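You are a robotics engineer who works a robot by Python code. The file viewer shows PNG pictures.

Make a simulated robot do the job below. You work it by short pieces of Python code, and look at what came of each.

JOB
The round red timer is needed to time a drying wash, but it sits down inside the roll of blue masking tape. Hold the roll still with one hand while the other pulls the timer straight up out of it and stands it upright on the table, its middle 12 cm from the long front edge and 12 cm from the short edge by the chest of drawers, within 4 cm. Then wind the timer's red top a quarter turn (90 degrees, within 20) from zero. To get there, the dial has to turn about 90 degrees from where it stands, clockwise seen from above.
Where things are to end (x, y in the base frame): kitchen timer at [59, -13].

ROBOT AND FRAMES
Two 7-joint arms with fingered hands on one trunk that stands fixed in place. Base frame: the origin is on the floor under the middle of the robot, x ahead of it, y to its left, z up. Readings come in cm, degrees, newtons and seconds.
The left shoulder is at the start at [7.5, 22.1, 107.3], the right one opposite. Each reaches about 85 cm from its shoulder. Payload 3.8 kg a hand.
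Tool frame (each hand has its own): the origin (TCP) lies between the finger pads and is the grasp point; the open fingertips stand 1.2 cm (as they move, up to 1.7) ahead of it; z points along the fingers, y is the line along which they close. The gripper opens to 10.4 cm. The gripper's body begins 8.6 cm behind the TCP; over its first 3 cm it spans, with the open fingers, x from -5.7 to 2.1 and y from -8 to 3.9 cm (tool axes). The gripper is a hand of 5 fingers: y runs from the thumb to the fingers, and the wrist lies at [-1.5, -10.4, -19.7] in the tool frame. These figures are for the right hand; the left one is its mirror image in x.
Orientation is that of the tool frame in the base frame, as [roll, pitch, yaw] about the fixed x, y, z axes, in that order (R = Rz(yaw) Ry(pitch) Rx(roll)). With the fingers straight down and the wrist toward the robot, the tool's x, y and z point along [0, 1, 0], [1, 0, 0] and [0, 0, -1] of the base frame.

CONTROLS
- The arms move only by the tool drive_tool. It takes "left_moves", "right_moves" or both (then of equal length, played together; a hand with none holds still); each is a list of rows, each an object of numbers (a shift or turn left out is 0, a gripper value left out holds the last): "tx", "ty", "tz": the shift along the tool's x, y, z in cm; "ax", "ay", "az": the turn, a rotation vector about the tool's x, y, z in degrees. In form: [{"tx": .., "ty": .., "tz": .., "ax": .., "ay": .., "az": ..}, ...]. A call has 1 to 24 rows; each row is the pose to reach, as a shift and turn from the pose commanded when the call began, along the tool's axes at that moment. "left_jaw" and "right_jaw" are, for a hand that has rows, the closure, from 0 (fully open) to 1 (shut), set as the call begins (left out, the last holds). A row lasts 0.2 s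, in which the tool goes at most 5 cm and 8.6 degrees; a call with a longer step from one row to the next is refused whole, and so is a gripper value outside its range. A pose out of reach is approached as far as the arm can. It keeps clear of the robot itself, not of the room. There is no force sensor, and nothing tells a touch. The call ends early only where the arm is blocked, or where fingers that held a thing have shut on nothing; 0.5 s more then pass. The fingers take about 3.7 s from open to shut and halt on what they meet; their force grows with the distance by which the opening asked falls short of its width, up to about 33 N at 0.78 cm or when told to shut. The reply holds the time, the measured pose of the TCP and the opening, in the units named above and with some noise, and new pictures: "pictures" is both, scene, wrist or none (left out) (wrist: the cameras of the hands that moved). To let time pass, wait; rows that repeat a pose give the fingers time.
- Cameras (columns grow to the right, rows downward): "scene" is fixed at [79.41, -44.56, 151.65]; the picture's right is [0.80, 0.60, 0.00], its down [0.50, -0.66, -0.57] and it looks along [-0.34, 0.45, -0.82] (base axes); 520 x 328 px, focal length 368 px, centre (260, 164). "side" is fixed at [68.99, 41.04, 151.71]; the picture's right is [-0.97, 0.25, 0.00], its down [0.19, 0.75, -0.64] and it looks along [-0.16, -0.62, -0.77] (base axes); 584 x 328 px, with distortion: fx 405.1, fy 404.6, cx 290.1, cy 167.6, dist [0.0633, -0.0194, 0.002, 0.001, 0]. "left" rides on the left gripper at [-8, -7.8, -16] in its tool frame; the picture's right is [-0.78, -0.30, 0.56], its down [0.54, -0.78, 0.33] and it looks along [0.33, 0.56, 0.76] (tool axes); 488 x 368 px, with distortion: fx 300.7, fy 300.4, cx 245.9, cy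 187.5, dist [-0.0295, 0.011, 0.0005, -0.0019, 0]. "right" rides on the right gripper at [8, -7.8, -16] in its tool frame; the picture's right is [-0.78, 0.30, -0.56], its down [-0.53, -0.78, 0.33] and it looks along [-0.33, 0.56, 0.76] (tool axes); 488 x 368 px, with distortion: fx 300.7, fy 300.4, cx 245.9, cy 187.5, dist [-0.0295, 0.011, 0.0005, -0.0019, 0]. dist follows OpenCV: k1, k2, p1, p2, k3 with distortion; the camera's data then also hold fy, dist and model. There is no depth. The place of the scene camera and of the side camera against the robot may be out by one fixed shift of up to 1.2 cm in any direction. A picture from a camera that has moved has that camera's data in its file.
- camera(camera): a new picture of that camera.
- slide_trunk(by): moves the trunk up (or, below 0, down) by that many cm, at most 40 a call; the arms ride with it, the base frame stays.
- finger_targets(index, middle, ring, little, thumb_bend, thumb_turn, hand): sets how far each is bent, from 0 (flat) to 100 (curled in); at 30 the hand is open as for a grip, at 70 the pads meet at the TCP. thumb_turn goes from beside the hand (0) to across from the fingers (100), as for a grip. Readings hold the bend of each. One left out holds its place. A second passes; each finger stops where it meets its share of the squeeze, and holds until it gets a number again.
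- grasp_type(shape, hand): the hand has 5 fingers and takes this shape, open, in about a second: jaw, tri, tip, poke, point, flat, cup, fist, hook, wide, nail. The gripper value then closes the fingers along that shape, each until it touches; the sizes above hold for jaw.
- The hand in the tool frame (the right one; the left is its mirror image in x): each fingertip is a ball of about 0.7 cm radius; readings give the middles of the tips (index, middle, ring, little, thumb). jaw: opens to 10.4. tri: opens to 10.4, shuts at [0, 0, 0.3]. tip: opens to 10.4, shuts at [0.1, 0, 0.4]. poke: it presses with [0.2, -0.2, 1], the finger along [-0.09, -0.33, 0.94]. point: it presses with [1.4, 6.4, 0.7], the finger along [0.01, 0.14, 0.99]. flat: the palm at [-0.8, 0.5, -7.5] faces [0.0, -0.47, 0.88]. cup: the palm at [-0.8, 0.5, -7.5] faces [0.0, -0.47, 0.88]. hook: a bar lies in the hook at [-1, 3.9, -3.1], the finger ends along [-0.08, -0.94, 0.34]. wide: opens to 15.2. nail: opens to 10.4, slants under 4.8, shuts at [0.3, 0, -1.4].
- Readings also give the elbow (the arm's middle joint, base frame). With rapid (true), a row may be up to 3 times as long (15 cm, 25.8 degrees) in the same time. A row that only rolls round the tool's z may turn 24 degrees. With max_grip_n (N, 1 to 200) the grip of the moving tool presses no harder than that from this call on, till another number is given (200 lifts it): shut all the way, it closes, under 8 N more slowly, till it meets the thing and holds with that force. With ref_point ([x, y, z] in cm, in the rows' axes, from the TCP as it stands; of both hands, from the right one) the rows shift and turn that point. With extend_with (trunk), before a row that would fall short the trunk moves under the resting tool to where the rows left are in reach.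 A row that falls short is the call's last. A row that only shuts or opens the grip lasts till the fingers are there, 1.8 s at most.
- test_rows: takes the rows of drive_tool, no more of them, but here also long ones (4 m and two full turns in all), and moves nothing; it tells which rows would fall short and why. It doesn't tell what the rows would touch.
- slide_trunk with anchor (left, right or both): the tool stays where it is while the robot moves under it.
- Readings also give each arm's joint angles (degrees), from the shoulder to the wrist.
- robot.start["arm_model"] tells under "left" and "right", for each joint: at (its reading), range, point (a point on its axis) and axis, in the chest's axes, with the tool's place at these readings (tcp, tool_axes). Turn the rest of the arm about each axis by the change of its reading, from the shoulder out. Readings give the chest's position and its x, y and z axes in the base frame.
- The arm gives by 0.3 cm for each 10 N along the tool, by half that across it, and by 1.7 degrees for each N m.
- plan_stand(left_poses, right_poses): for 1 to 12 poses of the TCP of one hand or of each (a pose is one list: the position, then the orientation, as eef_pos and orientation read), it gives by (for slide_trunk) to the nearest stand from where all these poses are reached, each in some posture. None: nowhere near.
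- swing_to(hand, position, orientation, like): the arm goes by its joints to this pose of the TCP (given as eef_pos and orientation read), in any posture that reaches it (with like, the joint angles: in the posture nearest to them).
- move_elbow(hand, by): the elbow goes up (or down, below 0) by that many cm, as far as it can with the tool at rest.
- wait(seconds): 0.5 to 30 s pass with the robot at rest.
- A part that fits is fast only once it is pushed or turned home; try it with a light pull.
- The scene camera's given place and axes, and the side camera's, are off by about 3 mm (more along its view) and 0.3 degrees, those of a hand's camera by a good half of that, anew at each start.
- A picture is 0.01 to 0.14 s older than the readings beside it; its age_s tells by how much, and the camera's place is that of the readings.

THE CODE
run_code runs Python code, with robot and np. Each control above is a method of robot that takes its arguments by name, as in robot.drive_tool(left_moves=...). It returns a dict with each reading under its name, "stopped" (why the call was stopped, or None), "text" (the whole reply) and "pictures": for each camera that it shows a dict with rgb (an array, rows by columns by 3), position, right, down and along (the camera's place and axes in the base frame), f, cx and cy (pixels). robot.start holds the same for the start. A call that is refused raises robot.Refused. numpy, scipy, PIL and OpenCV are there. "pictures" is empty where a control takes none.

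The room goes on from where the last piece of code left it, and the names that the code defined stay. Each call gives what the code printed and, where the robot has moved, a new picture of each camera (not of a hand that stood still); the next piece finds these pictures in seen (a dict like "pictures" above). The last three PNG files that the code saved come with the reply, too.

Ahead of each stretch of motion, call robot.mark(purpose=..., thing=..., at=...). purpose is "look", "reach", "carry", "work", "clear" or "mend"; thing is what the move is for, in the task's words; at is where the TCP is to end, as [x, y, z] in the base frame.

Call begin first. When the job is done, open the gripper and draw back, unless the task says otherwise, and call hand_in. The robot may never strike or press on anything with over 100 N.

Request:
begin()

```text
The code runs in /workdir/runs/start0.
time_s: 0.0
left_eef_pos: [52.02, 17.51, 101.73]
left_orientation: [-179.9, 0.0, 90.1]
left_width: 10.38
left_shape: jaw
left_bend: [30.0, 30.0, 30.0, 30.0, 30.0, 97.0]
left_fingertips: [[-0.58, 5.79, 0.32], [1.14, 5.93, 0.36], [2.74, 6.05, 0.01], [4.29, 5.72, -1.93], [0.0, -5.93, 0.27]]
left_joint angles: [73.5, 36.6, -28.7, 118.4, 47.8, -115.1, 43.4]
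left_elbow: [29.74, 38.47, 97.57]
right_eef_pos: [42.77, -25.25, 104.85]
right_orientation: [180.0, 0.0, 90.0]
right_width: 10.4
right_shape: jaw
right_bend: [30.0, 30.0, 30.0, 30.0, 30.0, 97.0]
right_fingertips: [[0.56, 5.85, 0.25], [-1.09, 5.9, 0.38], [-2.83, 5.91, -0.06], [-4.26, 5.69, -1.9], [-0.11, -5.89, 0.26]]
right_joint angles: [68.0, 58.5, -12.7, 132.4, 71.6, -115.1, 46.7]
right_elbow: [22.24, -46.8, 100.73]
trunk travel left (down, up): [-15.9, 29.7]
chest position: [3.6, 0.02, 108.13]
chest axes: [[0.9734, -0.0002, -0.229], [0.0002, 1.0, 0.0], [0.229, -0.0001, 0.9734]]
at 0 s; pictures: scene, right, left, side
```

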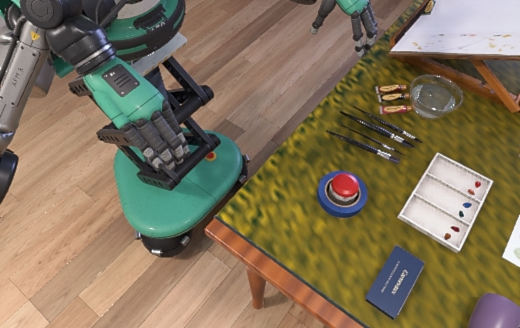

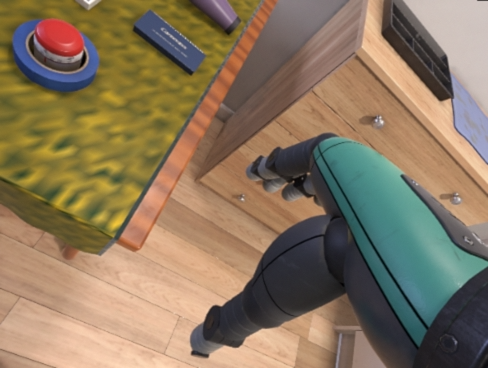

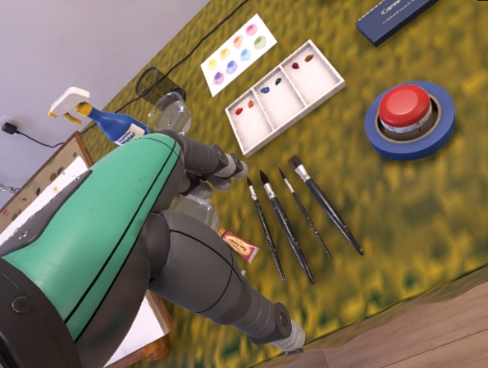

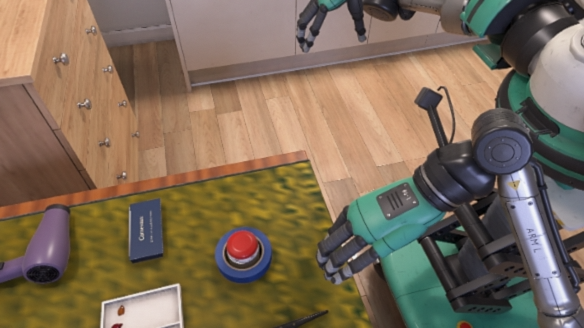

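```python
import cv2, pprint
from PIL import Image
S=robot.start
print(S.keys())
for k,p in S['pictures'].items():
    print(k,{a:b for a,b in p.items() if a!='rgb'})
pprint.pprint(S['arm_model'])
def crop(p,box,s,name):
    im=Image.fromarray(p['rgb'].astype('uint8')).crop(box)
    im=im.resize((im.width*s,im.height*s),Image.BICUBIC); im.save(name); return im
P=S['pictures']
a=crop(P['scene'],(303,155,383,235),8,'a.png')
b=crop(P['side'],(204,215,284,295),8,'b.png')
c=crop(P['left'],(355,68,462,175),6,'c.png')
d=crop(P['right'],(3,0,110,107),6,'d.png')
W=Image.new('RGB',(1284,1284))
W.paste(a,(0,0));W.paste(b,(642,0));W.paste(c,(0,642));W.paste(d,(642,642))
import os
for n in 'abcd': os.remove(n+'.png')
W.save('m.png')
```

```text
dict_keys(['stopped', 'text', 'time_s', 'left_eef_pos', 'left_orientation', 'left_width', 'left_shape', 'left_bend', 'left_fingertips', 'left_joint angles', 'left_elbow', 'right_eef_pos', 'right_orientation', 'right_width', 'right_shape', 'right_bend', 'right_fingertips', 'right_joint angles', 'right_elbow', 'trunk travel left (down, up)', 'chest position', 'chest axes', 'pictures', 'arm_model'])
scene {'position': array([ 79.41, -44.56, 151.65]), 'right': array([0.7978, 0.6029, 0.    ]), 'down': array([ 0.4974, -0.6581, -0.5652]), 'along': array([-0.3408,  0.4509, -0.8249]), 'f': 368.5, 'cx': 260.0, 'cy': 164.0, 'age_s': 0.086}
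right {'position': array([ 34.94, -17.16, 120.79]), 'right': array([ 0.297 , -0.7754,  0.5571]), 'down': array([-0.777 , -0.5354, -0.331 ]), 'along': array([ 0.555 , -0.3346, -0.7616]), 'f': 300.7, 'cx': 245.9, 'cy': 187.5, 'fy': 300.4, 'dist': array([-0.0295,  0.011 ,  0.0005, -0.0019,  0.    ]), 'model': 'radial', 'age_s': 0.097}
left {'position': array([ 44.32,   9.66, 117.7 ]), 'right': array([-0.2957, -0.777 , -0.5557]), 'down': array([-0.7766,  0.5342, -0.3338]), 'along': array([ 0.5563,  0.3328, -0.7614]), 'f': 300.7, 'cx': 245.9, 'cy': 187.5, 'fy': 300.4, 'dist': array([-0.0295,  0.011 ,  0.0005, -0.0019,  0.    ]), 'model': 'radial', 'age_s': 0.066}
side {'position': array([ 68.99,  41.04, 151.71]), 'right': array([-0.9685,  0.2492,  0.    ]), 'down': array([ 0.1918,  0.7453, -0.6385]), 'along': array([-0.1591, -0.6184, -0.7696]), 'f': 405.1, 'cx': 290.1, 'cy': 167.6, 'fy': 404.6, 'dist': array([ 0.0633, -0.0194,  0.002 ,  0.001 ,  0.    ]), 'model': 'radial', 'age_s': 0.071}
{'left': {'at': [73.5, 36.6, -28.67, 118.41, 47.76, -115.14, 43.44],
          'axis': [[0.0, -1.0, 0.0],
                   [0.2838, 0.0, 0.9589],
                   [-0.7698, -0.5962, 0.2279],
                   [0.3655, -0.7044, -0.6085],
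                   [-0.094, 0.6225, -0.777],
                   [-0.4399, -0.7261, -0.5285],
                   [-0.7686, 0.0, 0.6397]],
          'point': [[3.96, 15.21, 0.02],
                    [3.96, 22.11, 0.02],
                    [10.71, 27.34, -1.98],
                    [27.99, 38.38, -4.39],
                    [31.72, 32.86, 4.25],
                    [33.81, 18.98, 21.58],
                    [38.04, 18.98, 18.06]],
          'range': [[-66.0, 170.0],
                    [-23.0, 147.0],
                    [-147.0, 147.0],
                    [2.0, 144.0],
                    [-164.0, 164.0],
                    [-115.0, 115.0],
                    [-172.0, 172.0]],
          'slides': [False, False, False, False, False, False, False],
          'tcp': [48.49, 17.48, 4.76],
          'tool_axes': [[0.0001, 1.0, 0.0],
                        [0.9735, -0.0001, 0.2289],
                        [0.2289, 0.0, -0.9735]]},
 'right': {'at': [68.0, 58.5, -12.67, 132.36, 71.56, -115.1, 46.71],
           'axis': [[0.0, -1.0, 0.0],
                    [-0.3743, 0.0, -0.9273],
                    [0.4846, -0.8526, -0.1956],
                    [-0.6893, -0.5098, 0.5147],
                    [0.0714, 0.6592, 0.7486],
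                    [0.4659, -0.6856, 0.5593],
                    [0.7683, 0.0, -0.64]],
           'point': [[3.96, -15.21, 0.02],
                     [3.96, -22.11, 0.02],
                     [8.21, -29.58, -1.69],
                     [19.71, -46.67, -3.22],
                     [22.59, -41.38, 5.87],
                     [24.18, -26.68, 22.57],
                     [28.41, -26.68, 19.05]],
           'range': [[-66.0, 170.0],
                     [-23.0, 147.0],
                     [-147.0, 147.0],
                     [2.0, 144.0],
                     [-164.0, 164.0],
                     [-115.0, 115.0],
                     [-172.0, 172.0]],
           'slides': [False, False, False, False, False, False, False],
           'tcp': [38.86, -25.18, 5.75],
           'tool_axes': [[-0.0001, 1.0, -0.0001],
                         [0.9736, 0.0001, 0.2284],
                         [0.2284, -0.0001, -0.9736]]}}
at 0 s; pictures: m.png
```

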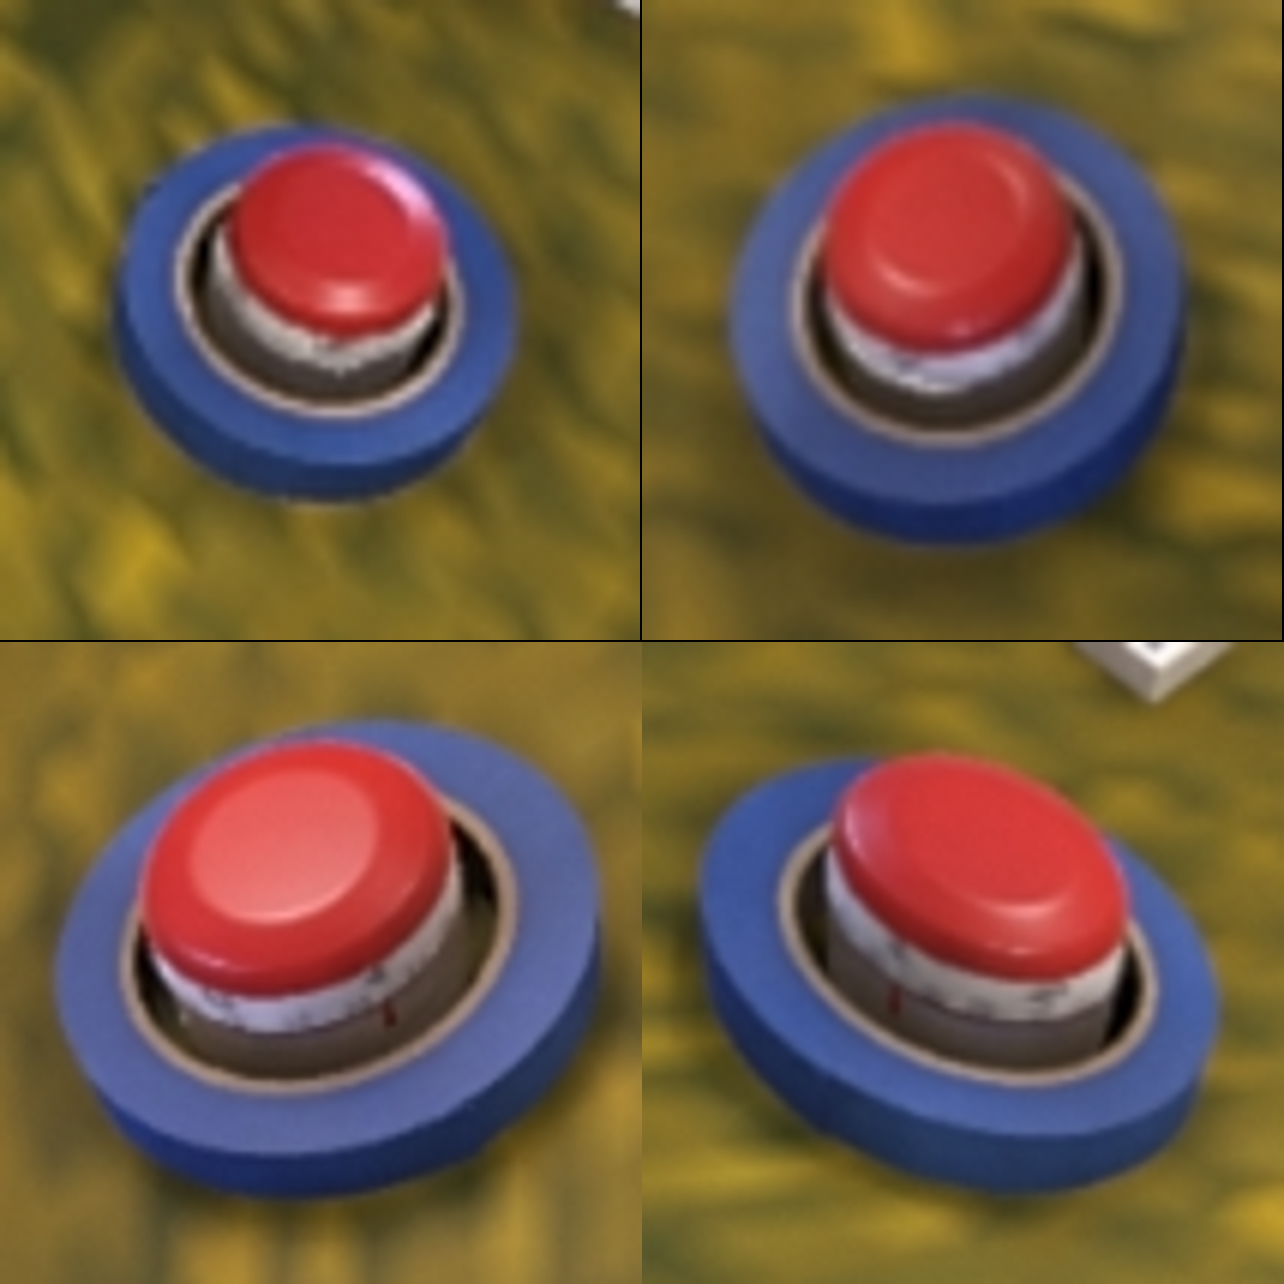

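```python
from scipy.optimize import least_squares
from scipy.spatial.transform import Rotation as Rot
def Kd(p):
    K=np.array([[p['f'],0,p['cx']],[0,p.get('fy',p['f']),p['cy']],[0,0,1]]); return K,np.array(p.get('dist',np.zeros(5)),float)
def Rc(p):
    M=np.array([p['right'],p['down'],p['along']]);u,s,v=np.linalg.svd(M);return u@v
def proj(p,X):
    X=np.atleast_2d(np.array(X,float));K,d=Kd(p)
    Y=(X-p['position'])@Rc(p).T
    return cv2.projectPoints(Y,np.zeros(3),np.zeros(3),K,d)[0][:,0]
def ray(p,uv):
    K,d=Kd(p);n=cv2.undistortPoints(np.array(uv,float).reshape(-1,1,2),K,d)[:,0]
    r=np.c_[n,np.ones(len(n))]@Rc(p);return r/np.linalg.norm(r,axis=1)[:,None]
def onz(p,uv,z):
    r=ray(p,uv);return p['position']+r*((z-p['position'][2])/r[:,2])[:,None]
def tri(obs):
    A=np.zeros((3,3));b=np.zeros(3)
    for p,uv in obs:
        r=ray(p,uv)[0];M=np.eye(3)-np.outer(r,r);A+=M;b+=M@p['position']
    X=np.linalg.solve(A,b);return X,[np.round(proj(p,X)[0]-uv,1) for p,uv in obs]
off={'scene':((303,155),(0,0),8),'side':((204,215),(642,0),8),'left':((355,68),(0,642),6),'right':((3,0),(642,642),6)}
def px(k,pts):
    o,m,s=off[k];return (np.array(pts,float)-m)/s+o
ring={'scene':[(181,272),(196,220),(230,190),(200,345),(250,391),(330,413),(400,396),(445,352),(457,305)],
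'side':[(800,300),(815,365),(870,420),(940,439),(1020,421),(1085,365),(1116,280),(1100,215),(1070,181),(812,245)],
'left':[(128,965),(150,1030),(210,1075),(290,1087),(380,1065),(460,1005),(507,905),(490,840),(450,803)],
'right':[(787,900),(805,848),(810,970),(880,1035),(960,1070),(1040,1077),(1110,1052),(1148,990),(1138,940)]}
outer={'scene':[(124,285),(160,180),(290,124),(450,180),(517,310),(470,415),(330,465),(190,410)],
'side':[(731,320),(780,180),(960,93),(1120,150),(1184,280),(1110,440),(940,503),(790,440)],
'left':[(55,980),(120,840),(380,720),(540,780),(601,900),(530,1040),(400,1130),(260,1155),(110,1100)],
'right':[(700,880),(750,790),(860,759),(1170,890),(1219,1000),(1170,1100),(1040,1136),(880,1095),(750,995)]}
def fitc(D,ks):
    def f(q):
        return np.concatenate([np.linalg.norm(onz(P[k],px(k,D[k]),q[2])[:,:2]-q[:2],axis=1)-q[3] for k in ks])
    r=least_squares(f,[62,0,75,5]);return r.x.round(2),np.std(r.fun).round(3)
for D in (ring,outer):
    for ks in (['left','right'],['scene','side'],list(P)):
        print(ks,fitc(D,ks))
top={'scene':(340,227),'side':(950,222),'left':(283,845),'right':(985,846)}
for ks in (['left','right'],['scene','side'],list(P)):
    print(tri([(P[k],px(k,top[k])) for k in ks]))
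print('mark',tri([(P['left'],px('left',(390,1013))),(P['right'],px('right',(896,998)))]))
for k in ['scene','side']: crop(P[k],(0,0,P[k]['rgb'].shape[1],328),3,k+'.png')
```

```text
['left', 'right'] (array([67.92,  0.9 , 77.59,  3.92]), np.float64(0.152))
['scene', 'side'] (array([68.53,  0.85, 78.35,  3.96]), np.float64(0.223))
['scene', 'right', 'left', 'side'] (array([68.26,  0.89, 77.63,  3.98]), np.float64(0.326))
['left', 'right'] (array([68.08,  0.91, 77.42,  5.59]), np.float64(0.13))
['scene', 'side'] (array([68.56,  0.89, 78.45,  5.61]), np.float64(0.216))
['scene', 'right', 'left', 'side'] (array([68.22,  0.9 , 77.68,  5.64]), np.float64(0.35))
(array([67.92949387,  0.9289422 , 81.07960867]), [array([0.7, 1.8]), array([ 1.3, -1.1])])
(array([68.49931433,  0.91659251, 81.74202426]), [array([-1.3, -0.7]), array([-1.5,  0.6])])
(array([68.23358306,  0.93919946, 81.1320214 ]), [array([-2.8,  0.1]), array([ 2.6, -2.5]), array([-0.8,  0.1]), array([0.1, 1.9])])
mark (array([64.86766495,  0.89913639, 77.99559704]), [array([0.4, 1.2]), array([ 0.9, -0.7])])
at 0 s; pictures: scene.png, side.png
```

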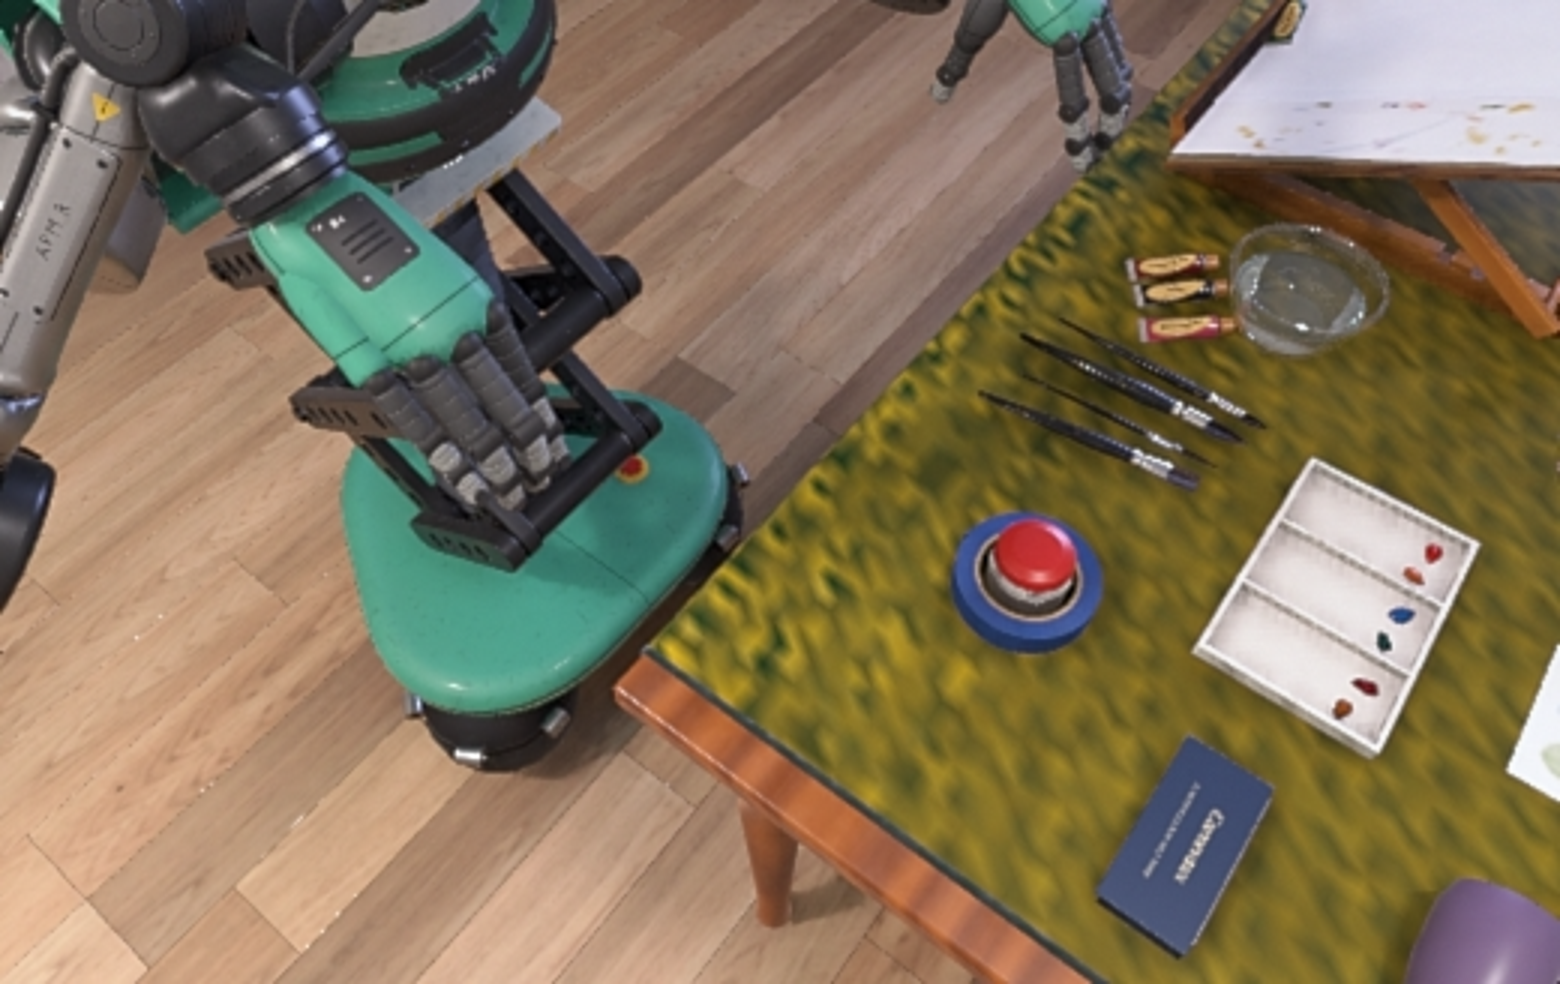

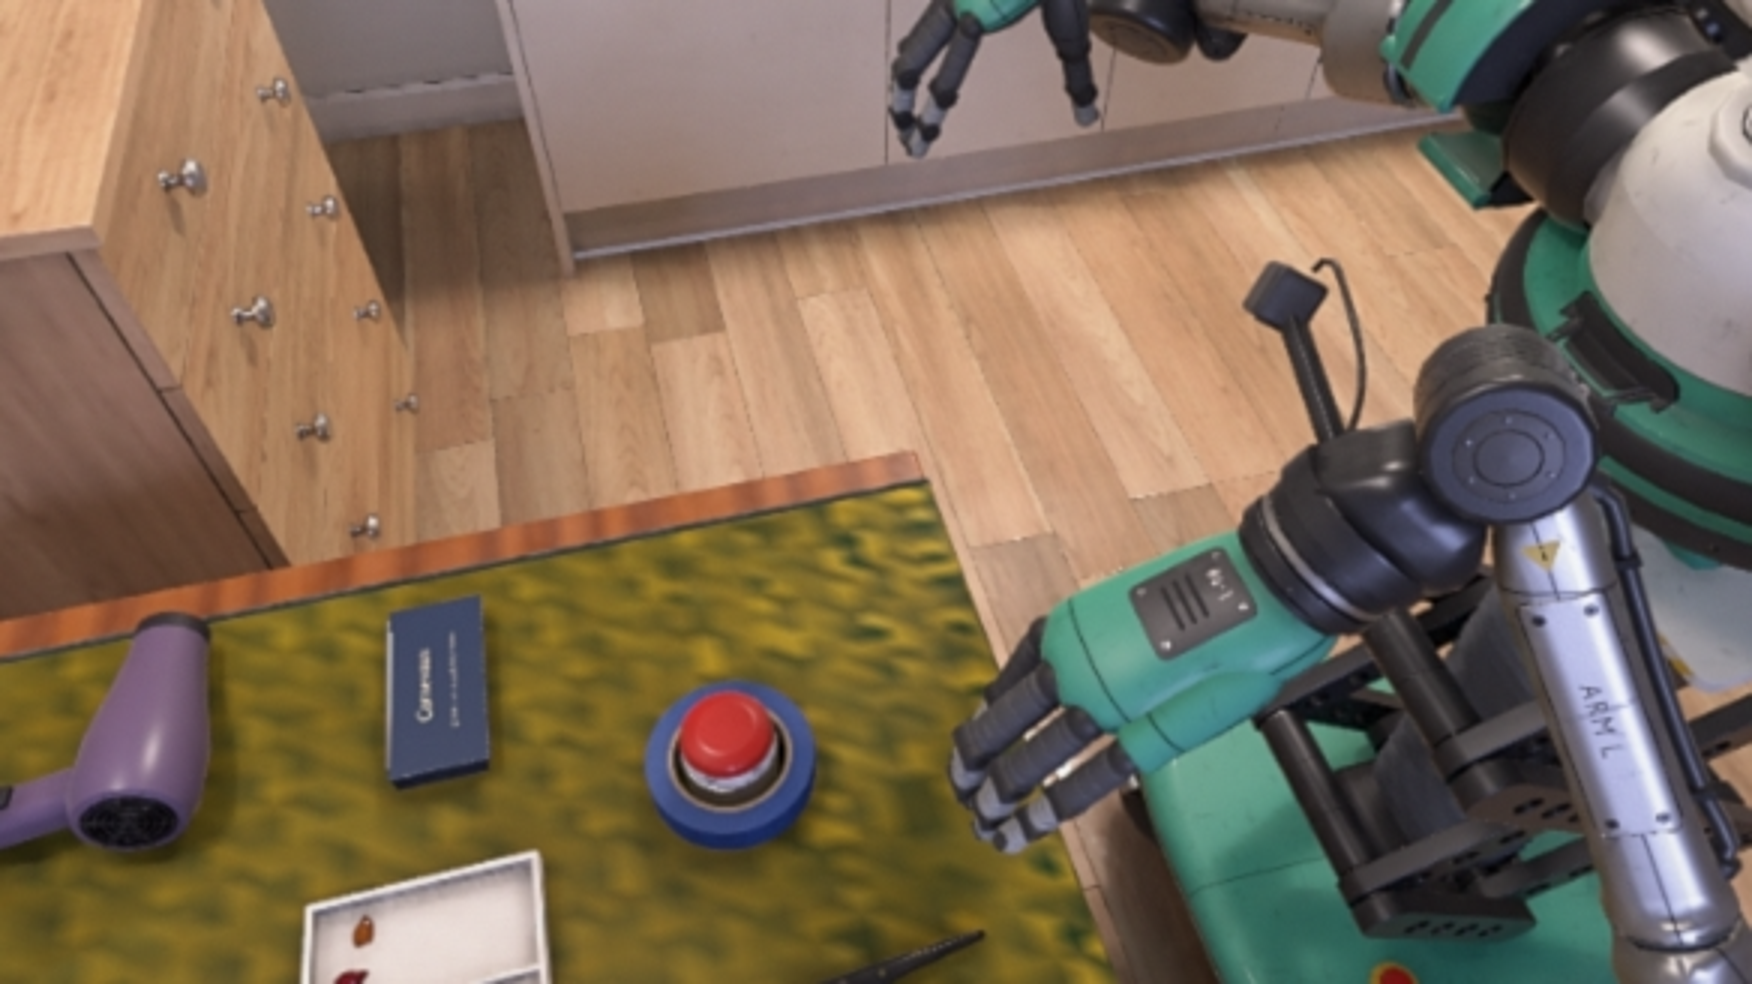

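```python
def avg(k,n=6):
    ps=[robot.camera(camera=k)['pictures'][k] for i in range(n)]
    p=dict(ps[-1])
    for key in ('rgb','position','right','down','along'): p[key]=np.mean([np.array(q[key],float) for q in ps],axis=0)
    return p
P0={k:avg(k) for k in P}
def sheet(items,name,cols=2):
    ims=[]
    for p,box,s in items:
        im=Image.fromarray(np.clip(p['rgb'],0,255).astype('uint8')).crop(box);ims.append(im.resize((im.width*s,im.height*s),Image.BICUBIC))
    w=max(i.width for i in ims);h=max(i.height for i in ims)
    W=Image.new('RGB',(w*min(cols,len(ims)),h*((len(ims)+cols-1)//cols)))
    for i,im in enumerate(ims): W.paste(im,(w*(i%cols),h*(i//cols)))
    W.save(name)
sheet([(P0['left'],(0,0,488,368),3)],'l.png')
sheet([(P0['right'],(0,0,488,368),3)],'r.png')
sheet([(P0['side'],(280,0,380,80),7),(P0['side'],(305,210,405,290),7),(P0['scene'],(295,0,395,80),7),(P0['scene'],(105,100,205,180),7)],'h.png')
for k in P0: print(k,P0[k]['position'],P0[k]['along'])
```

```text
scene [ 79.41 -44.56 151.65] [-0.3408  0.4509 -0.8249]
right [ 34.94 -17.16 120.79] [ 0.555  -0.3346 -0.7616]
left [ 44.32   9.66 117.7 ] [ 0.5563  0.3328 -0.7614]
side [ 68.99  41.04 151.71] [-0.1591 -0.6184 -0.7696]
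at 0 s; pictures: l.png, r.png, h.png
```

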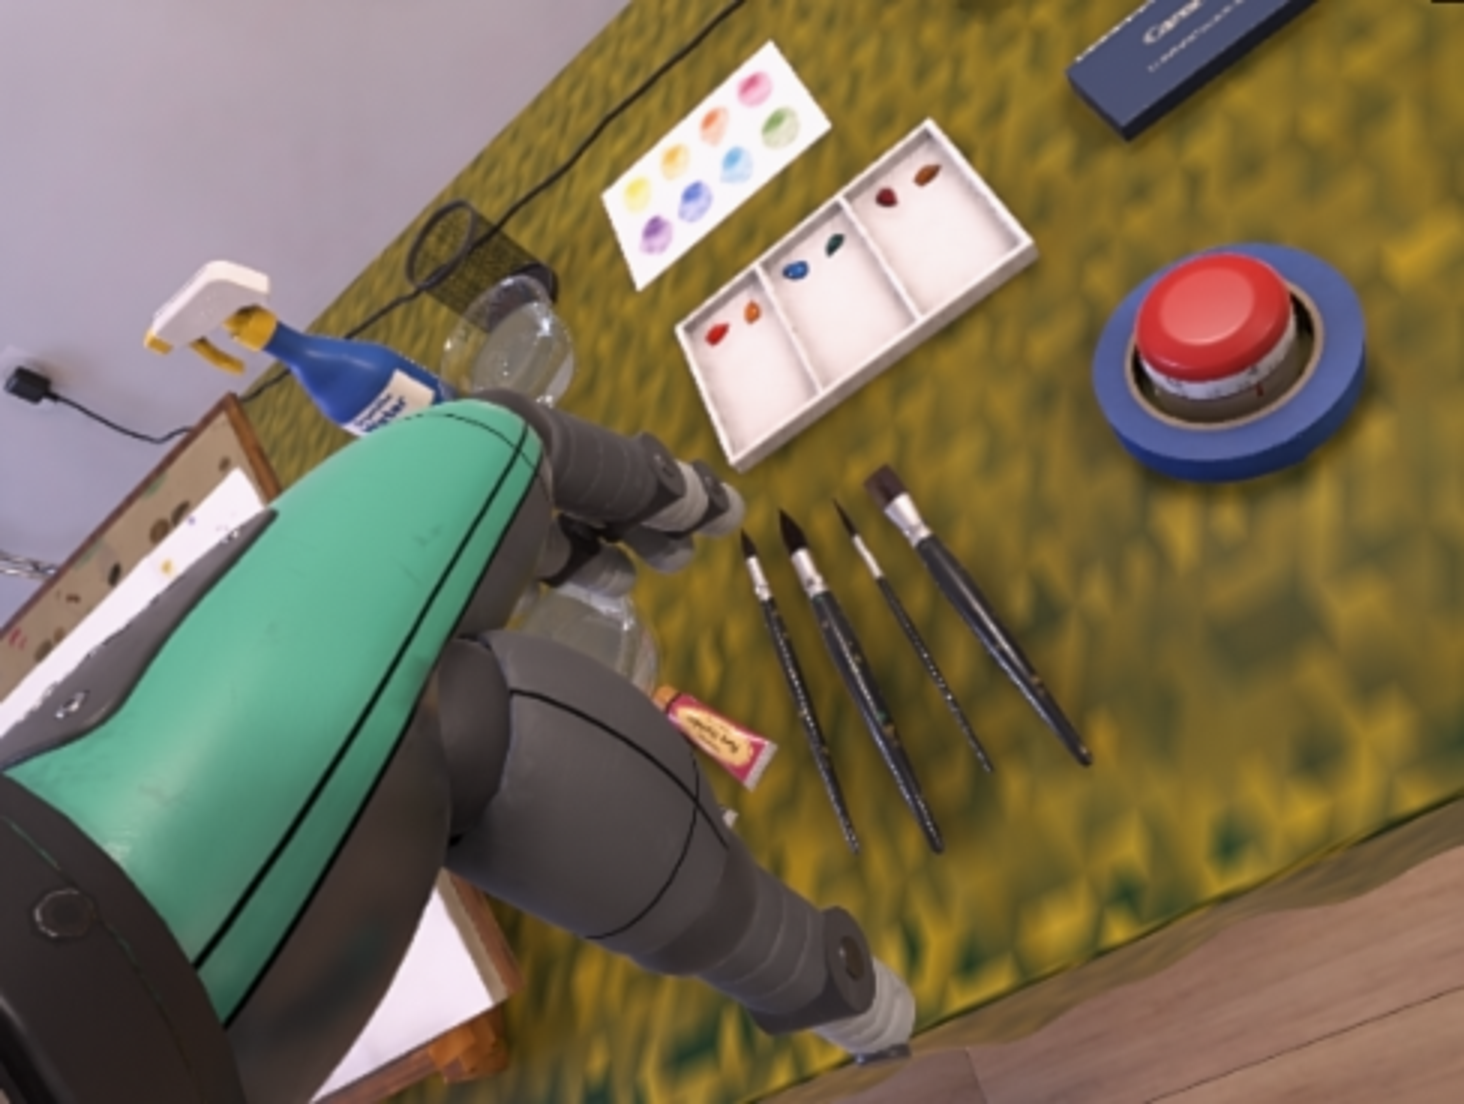

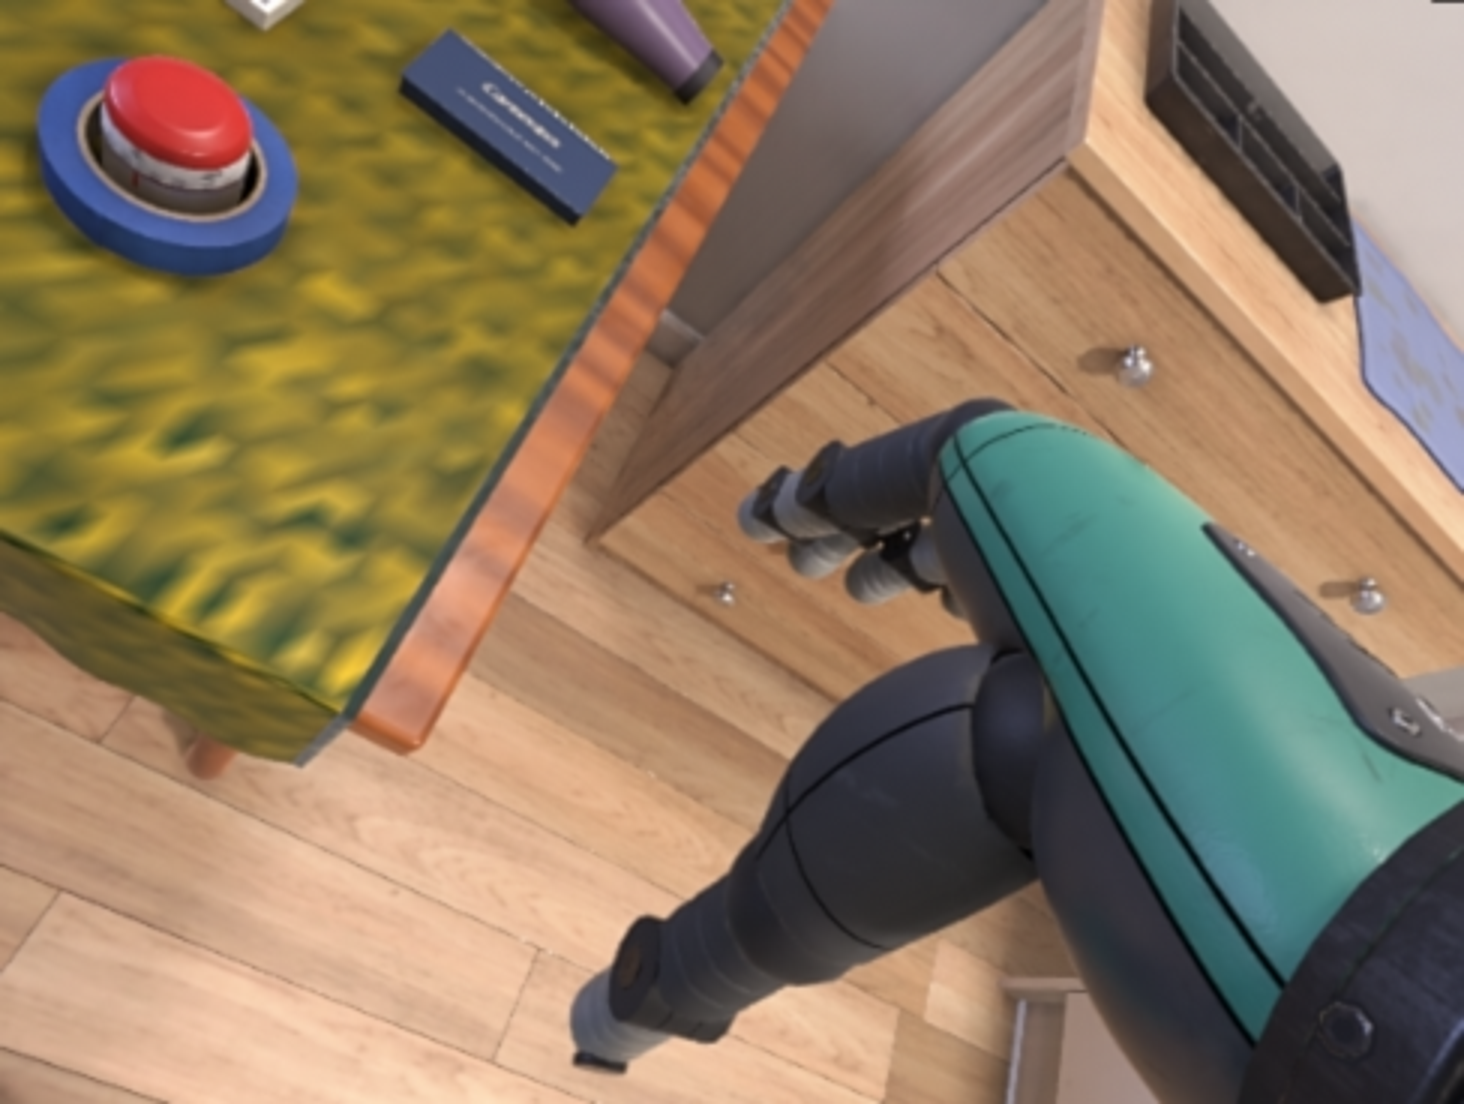

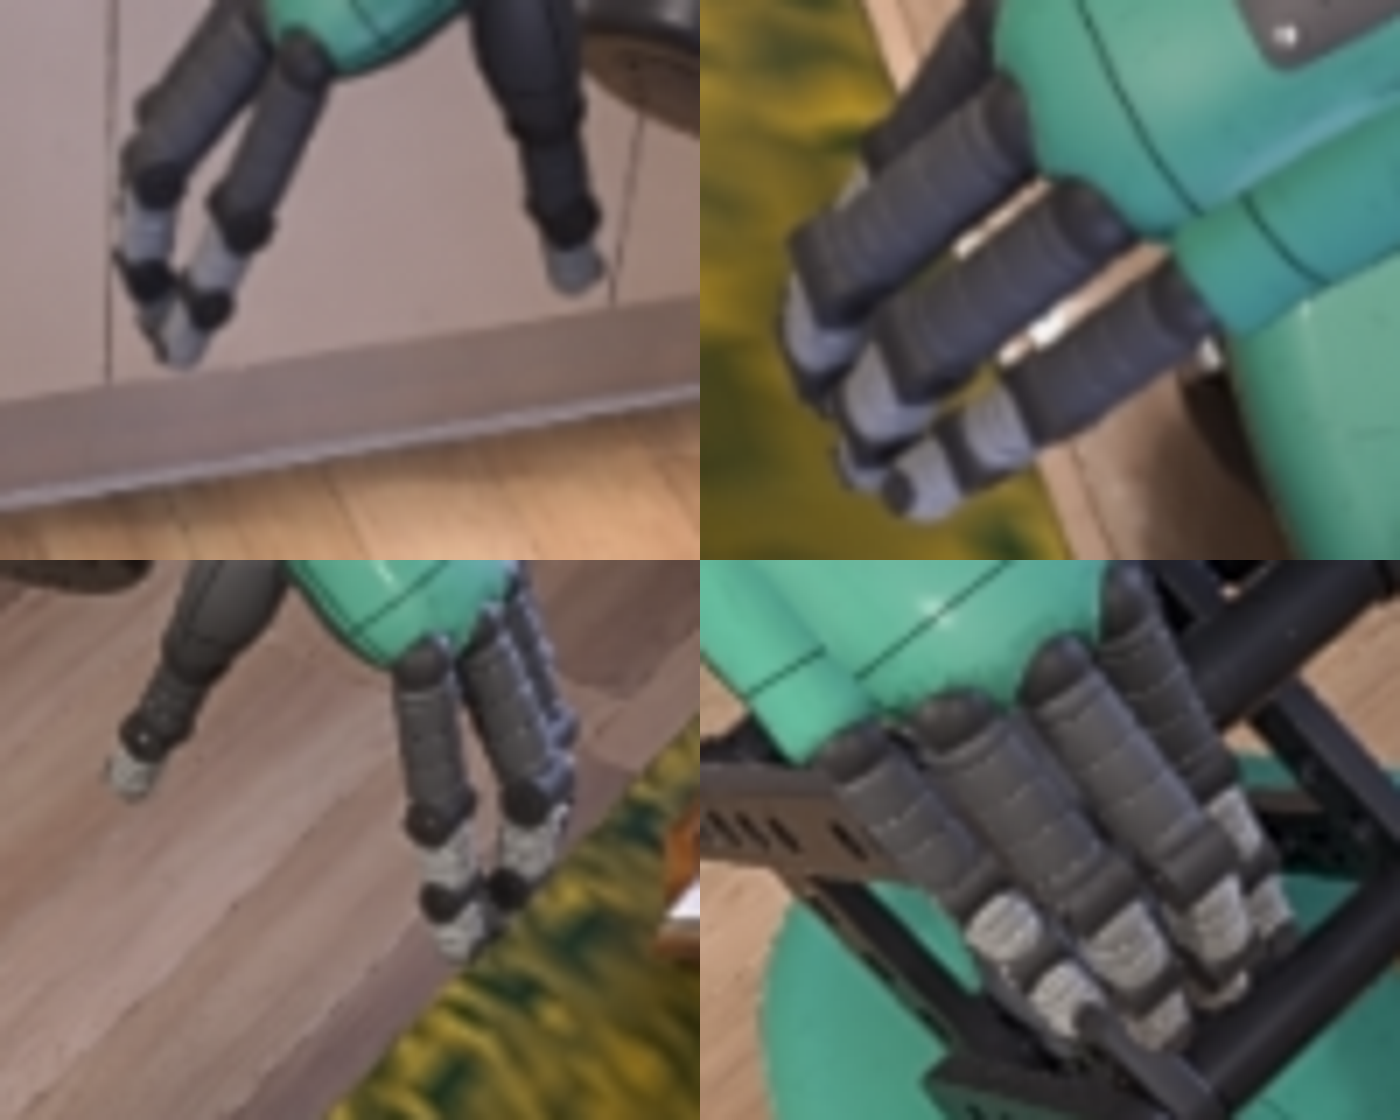

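```python
def pose(r,h): return np.array(r[h+'_eef_pos'],float),Rot.from_euler('xyz',r[h+'_orientation'],degrees=True).as_matrix()
def tips(r,h):
    p,R=pose(r,h);return p+np.array(r[h+'_fingertips'])@R.T
TL,TR=tips(S,'left'),tips(S,'right')
known=[('left',TL[0],(722/3,510/3)),('left',TL[4],(880/3,1022/3)),('right',TR[0],(760/3,516/3)),('right',TR[4],(606/3,1027/3)),('right',TR[1],(810/3,556/3)),('left',TL[1],(673/3,551/3)),
('side',TR[0],(280+182/7,347/7)),('side',TR[4],(280+576/7,272/7)),('scene',TL[4],(295+130/7,(779-560)/7)),('scene',TL[0],(295+458/7,(942-560)/7)),('side',TL[3],(305+(915-700)/7,210+494/7))]
feat={'palNR':{'scene':(1195,651),'side':(539,851),'left':(1036,242),'right':(265,14)},
'palFR':{'scene':(1379,750),'side':(305,906),'left':(929,118)},
'palNL':{'scene':(1313,458),'left':(733,464)},'palFL':{'scene':(1479,542),'left':(675,328)},
'orange':{'scene':(1342,709),'side':(363,931),'left':(928,175)},
'boxNL':{'scene':(1189,736),'side':(489,760),'left':(1122,127),'right':(402,73)},
'boxFL':{'scene':(1274,786),'side':(389,779),'left':(1066,71),'right':(451,30)},
'boxNR':{'scene':(1098,892),'side':(481,595),'right':(580,213)},
'boxFR':{'scene':(1186,950),'side':(389,613),'right':(617,166)},
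'brush':{'scene':(979,394),'side':(985,934),'left':(1090,765)},
'cloth':{'scene':(643,652),'side':(930,480),'right':(350,716)}}
ks=list(P0)
def corr(p,q):
    p=dict(p);M=Rc(p);M2=Rot.from_rotvec(np.radians(q[3:6])).as_matrix()@M
    p['position']=p['position']+q[:3]@M;p['right'],p['down'],p['along']=M2;return p
def cams(x):
    C={}
    for i,k in enumerate(ks):
        C[k]=corr(P0[k],x[6*i:6*i+6])
        if k=='scene': C[k]['position']=C[k]['position']+x[24:27]
        if k=='side': C[k]['position']=C[k]['position']+x[27:30]
    return C
bottom={'scene':[(150,415),(230,480),(330,503),(430,477)],'side':[(800,490),(870,535),(960,546),(1060,520),(1150,430)],'left':[(170,1168),(290,1197),(420,1170),(540,1090)],'right':[(760,1070),(880,1160),(1020,1194),(1130,1165)]}
flat={'left':[(190,865),(215,808),(300,770),(365,790),(376,830),(340,895),(265,922),(210,905)]}
def res(x,same):
    C=cams(x);r=[]
    for i,k in enumerate(ks):
        s=0.3 if k in('scene','side') else 0.17
        r+=list(x[6*i:6*i+6]/s)
    r+=list(x[24:30]/0.6)
    if same: r+=list((x[24:27]-x[27:30])/0.01)
    for k,X,uv in known: r+=list((proj(C[k],X)[0]-uv)/(2 if k in('left','right') else 0.8))
    for n,o in feat.items():
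        obs=[(C[k],np.array(uv)/3) for k,uv in o.items()];X,_=tri(obs)
        for p,uv in obs: r+=list((proj(p,X)[0]-uv)/0.6)
    c=x[30:32];zt,zb,ri,ro=x[32:36]
    for D,z,rad in((ring,zt,ri),(outer,zt,ro),(bottom,zb,ro)):
        for k in D: r+=list((np.linalg.norm(onz(C[k],px(k,D[k]),z)[:,:2]-c,axis=1)-rad)/0.1)
    return np.array(r)
for same in (True,False):
    o=least_squares(res,np.r_[np.zeros(30),68,1,77.5,75,3.9,5.6],args=(same,));x=o.x
    print(same,o.cost,len(o.fun));print(x[:24].reshape(4,6).round(2),x[24:30].round(2),x[30:].round(2), np.sqrt(np.diag(np.linalg.inv(o.jac.T@o.jac)))[30:].round(2))
XC=x.copy();C=cams(x)
for n,o in feat.items(): print(n,tri([(C[k],np.array(uv)/3) for k,uv in o.items()])[0].round(2))
print('top',tri([(C[k],px(k,top[k])) for k in ks]))
print('mark',tri([(C['left'],px('left',(390,1013))),(C['right'],px('right',(896,998)))]))
```

```text
True 43.587752592128254 211
[[-0.07 -0.15 -0.08  0.08  0.22  0.21]
 [ 0.23 -0.14 -0.13 -0.06 -0.02 -0.08]
 [-0.14  0.04 -0.26  0.03  0.03 -0.03]
 [ 0.1   0.16  0.28  0.07  0.19  0.18]] [-0.42 -0.02 -0.33 -0.42 -0.02 -0.33] [68.03  0.92 77.8  75.38  3.96  5.6 ] [0.09 0.07 0.15 0.17 0.02 0.02]
False 42.87929932946594 208
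[[-0.08 -0.06  0.06  0.16  0.26  0.18]
 [ 0.23 -0.14 -0.13 -0.06 -0.03 -0.08]
 [-0.14  0.03 -0.26  0.02  0.01 -0.03]
 [ 0.11  0.07  0.14  0.01  0.22  0.17]] [-0.44  0.08 -0.06 -0.44 -0.02 -0.6 ] [68.02  0.91 77.82 75.4   3.96  5.59] [0.1  0.08 0.15 0.17 0.02 0.02]
palNR [81.09  3.84 76.37]
palFR [94.85  3.99 76.82]
palNL [81.12 25.76 76.54]
palFL [94.85 25.82 76.63]
orange [91.75  6.05 75.84]
boxNL [83.71 -3.21 76.97]
boxFL [89.93 -3.27 77.16]
boxNR [ 83.61 -16.74  77.19]
boxFR [ 89.89 -16.74  77.26]
brush [54.85 15.68 75.44]
cloth [ 47.81 -21.18  75.13]
top (array([67.9774361 ,  0.93367519, 81.25968139]), [array([-0. , -0.2]), array([ 0.2, -0.2]), array([0.3, 0.9]), array([-0.5, -0.2])])
mark (array([64.9154255 ,  0.89699358, 78.22690117]), [array([-0., -0.]), array([-0.,  0.])])
at 0 s; pictures: none, as the robot has not moved
```

```python
c0=np.array([68.0,0.92])
def fitr(D):
    def f(q): return np.concatenate([np.linalg.norm(onz(C[k],px(k,D[k]),q[0])[:,:2]-c0,axis=1)-q[1] for k in D])
    r=least_squares(f,[79,3]);return r.x.round(2),r.fun.std().round(2)
print('flat',fitr(flat))
print('red/white',fitr({'left':[(150,950),(200,985),(270,996),(350,975),(410,930),(450,865)],'right':[(832,850),(870,915),(940,962),(1030,982),(1090,970),(1122,945)]}))
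print('white/base',fitr({'left':[(165,990),(215,1022),(280,1032),(360,1010),(420,965),(460,905)],'right':[(827,895),(870,960),(940,1003),(1030,1022),(1085,1010),(1113,990)]}))
def circ(c,z,r,n=60):
    a=np.linspace(0,2*np.pi,n);return np.c_[c[0]+r*np.cos(a),c[1]+r*np.sin(a),np.full(n,z)]
def view(p,ctr,half,s,curves=(),pts=()):
    u=proj(p,ctr)[0];x0,y0=int(u[0]-half),int(u[1]-half)
    im=Image.fromarray(np.clip(p['rgb'],0,255).astype('uint8')).crop((x0,y0,x0+2*half,y0+2*half)).resize((2*half*s,)*2,Image.BICUBIC)
    im=np.array(im)
    for cu in curves:
        for q in (proj(p,cu)-[x0,y0])*s: cv2.circle(im,(int(q[0]),int(q[1])),1,(0,255,0),-1)
    for X in pts:
        q=(proj(p,X)[0]-[x0,y0])*s;cv2.circle(im,(int(q[0]),int(q[1])),3,(0,255,255),-1)
    return im
def grid(ims,name,cols=2):
    w=max(i.shape[1] for i in ims);h=max(i.shape[0] for i in ims)
    W=Image.new('RGB',(w*min(cols,len(ims)),h*((len(ims)+cols-1)//cols)))
    for i,im in enumerate(ims): W.paste(Image.fromarray(im),(w*(i%cols),h*(i//cols)))
    W.save(name)
cur=[circ(c0,81.3,1.9),circ(c0,79.6,3.05),circ(c0,78.6,3.05),circ(c0,77.8,5.6),circ(c0,75.4,5.6)]
grid([view(C[k],[68,1,78],h,s,cur) for k,h,s in(('scene',32,10),('side',32,10),('left',53,6),('right',53,6))],'m.png')
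```

```text
flat (array([81.45,  1.84]), np.float64(0.04))
red/white (array([80.4 ,  3.11]), np.float64(0.08))
white/base (array([79.05,  3.21]), np.float64(0.07))
at 0 s; pictures: m.png
```

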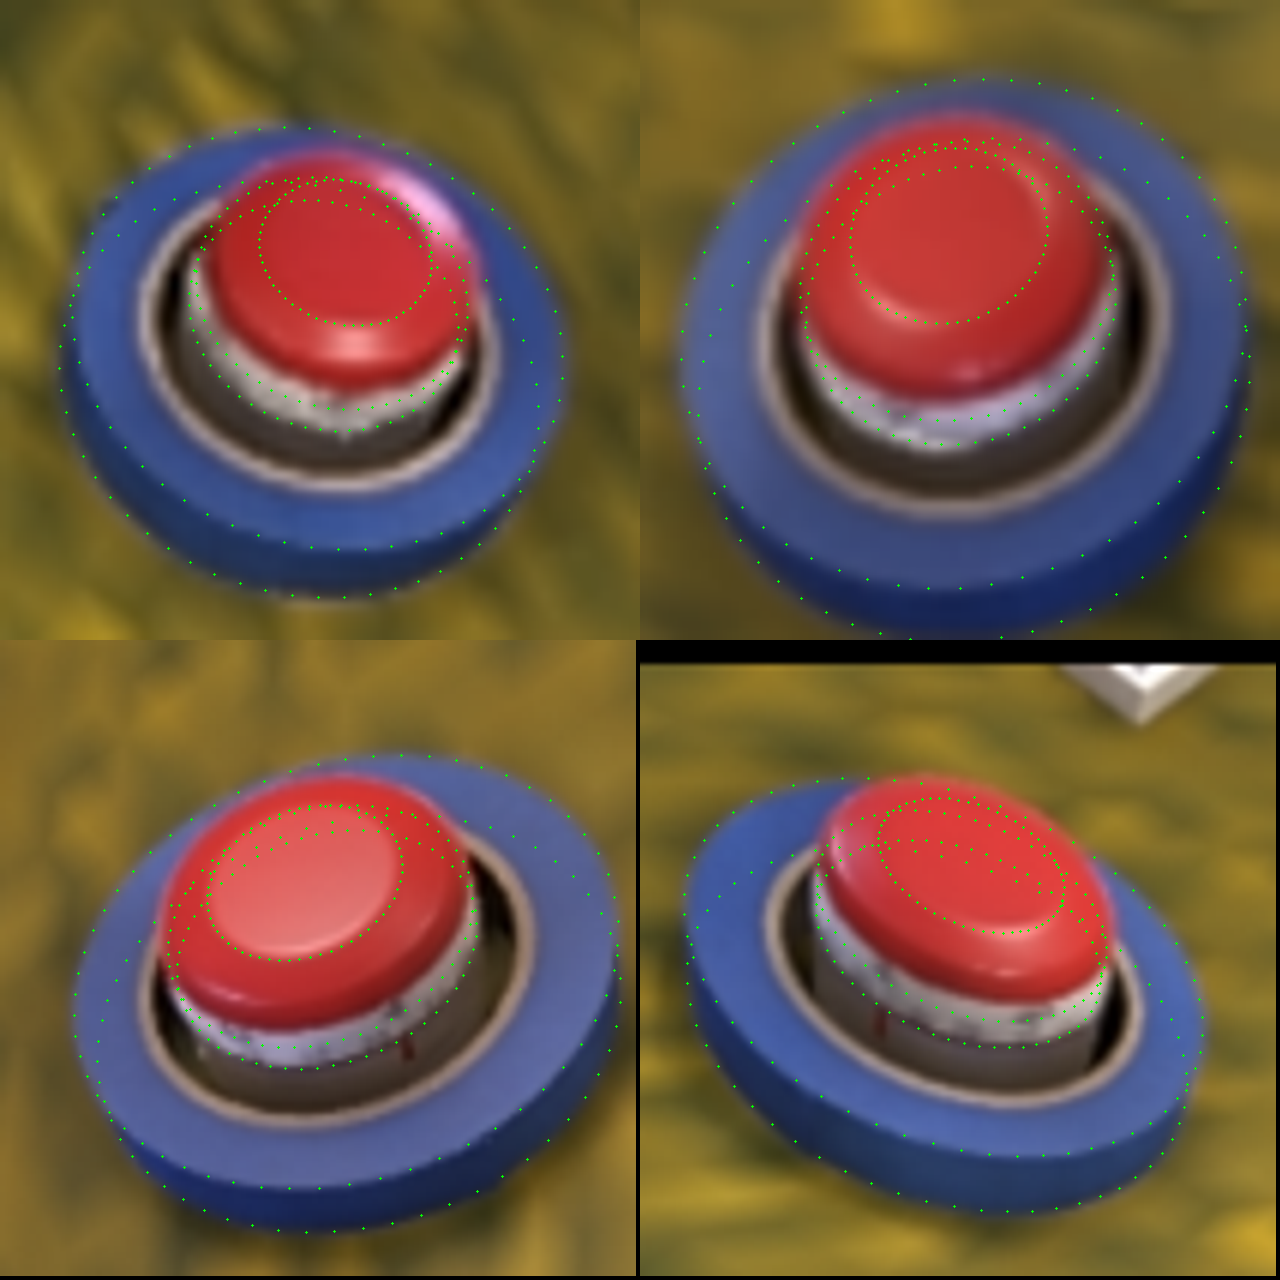

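```python
def tri_tool(obs):
    A=np.zeros((3,3));b=np.zeros(3);L=[]
    for k,h,uv in obs:
        p,R=pose(S,h);o=(C[k]['position']-p)@R;r=ray(C[k],uv)[0]@R
        if h=='left': o=o*[-1,1,1];r=r*[-1,1,1]
        M=np.eye(3)-np.outer(r,r);A+=M;b+=M@o;L.append((M,o))
    X=np.linalg.solve(A,b);return X.round(2),[round(float(np.linalg.norm(M@(X-o))),2) for M,o in L]
sR=lambda u,v:('side','right',(280+u/7,v/7))
sL=lambda u,v:('side','left',(305+(u-700)/7,210+v/7))
cL=lambda u,v:('scene','left',(295+u/7,(v-560)/7))
cR=lambda u,v:('scene','right',(105+(u-700)/7,100+(v-560)/7))
wR=lambda u,v:('right','right',(u/3,v/3))
J={'iMCP':[sR(300,65),cL(422,668),cR(1128,610)],'iPIP':[sR(243,218),cL(440,812),wR(838,487),cR(1215,780)],'iDIP':[sR(205,300),cL(450,897),wR(785,505)],
'mMCP':[cL(487,640),cR(1058,680),sL(995,125)],'mPIP':[sR(157,172),cL(533,795),cR(1185,865),sL(835,275)],'mDIP':[sR(148,275),cL(510,885),cR(1215,965)],
'rMCP':[cR(955,730),sL(1090,222)],'rPIP':[cR(1085,900),sL(915,345)],'lMCP':[cR(855,760),sL(1180,305)],'lPIP':[cR(975,890),sL(1030,400)],
'tIP':[sR(563,215),cL(152,733),wR(670,980)],'tMCP':[sR(545,110),cL(197,650),wR(790,910)]}
for n,o in J.items(): print(n,tri_tool(o))
sheet([(P0['side'],(330,60,584,300),5)],'h.png')
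sheet([(P0['scene'],(0,0,230,200),5)],'g.png')
p,R=pose(S,'left')
for X in ([-8,-7.8,-16],[1.5,-10.4,-19.7],[1.5,-7.1,-15.3],[1.5,-4.5,-12]): print(X,(proj(C['side'],p+R@X)[0]-[330,60])*5, 'px/cm',5*405/((p+R@X-C['side']['position'])@C['side']['along']))
```

```text
iMCP (array([ 1.42,  3.29, -7.99]), [0.07, 0.13, 0.13])
iPIP (array([ 1.14,  4.61, -3.74]), [0.08, 0.13, 0.19, 0.33])
iDIP (array([ 0.82,  5.4 , -1.2 ]), [0.03, 0.03, 0.01])
mMCP (array([-0.85,  3.85, -8.01]), [0.09, 0.1, 0.04])
mPIP (array([-0.93,  6.37, -4.12]), [0.06, 0.07, 0.05, 0.05])
mDIP (array([-1.08,  6.48, -0.92]), [0.06, 0.07, 0.05])
rMCP (array([-2.84,  2.87, -7.75]), [0.02, 0.02])
rPIP (array([-2.89,  5.61, -4.58]), [0.09, 0.09])
lMCP (array([-4.66,  2.06, -7.94]), [0.05, 0.05])
lPIP (array([-4.44,  4.2 , -5.22]), [0.05, 0.05])
tIP (array([ 0.18, -5.18, -1.77]), [0.04, 0.1, 0.07])
tMCP (array([ 0.34, -4.14, -5.07]), [0.08, 0.02, 0.07])
[-8, -7.8, -16] [459.38013418 251.19160067] px/cm 41.45970251560475
[1.5, -10.4, -19.7] [847.99292101 404.26438058] px/cm 49.97849241080954
[1.5, -7.1, -15.3] [622.83237194 575.48886312] px/cm 46.66611299973299
[1.5, -4.5, -12] [469.43574281 690.03574716] px/cm 44.475255815067456
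at 0 s; pictures: h.png, g.png
```

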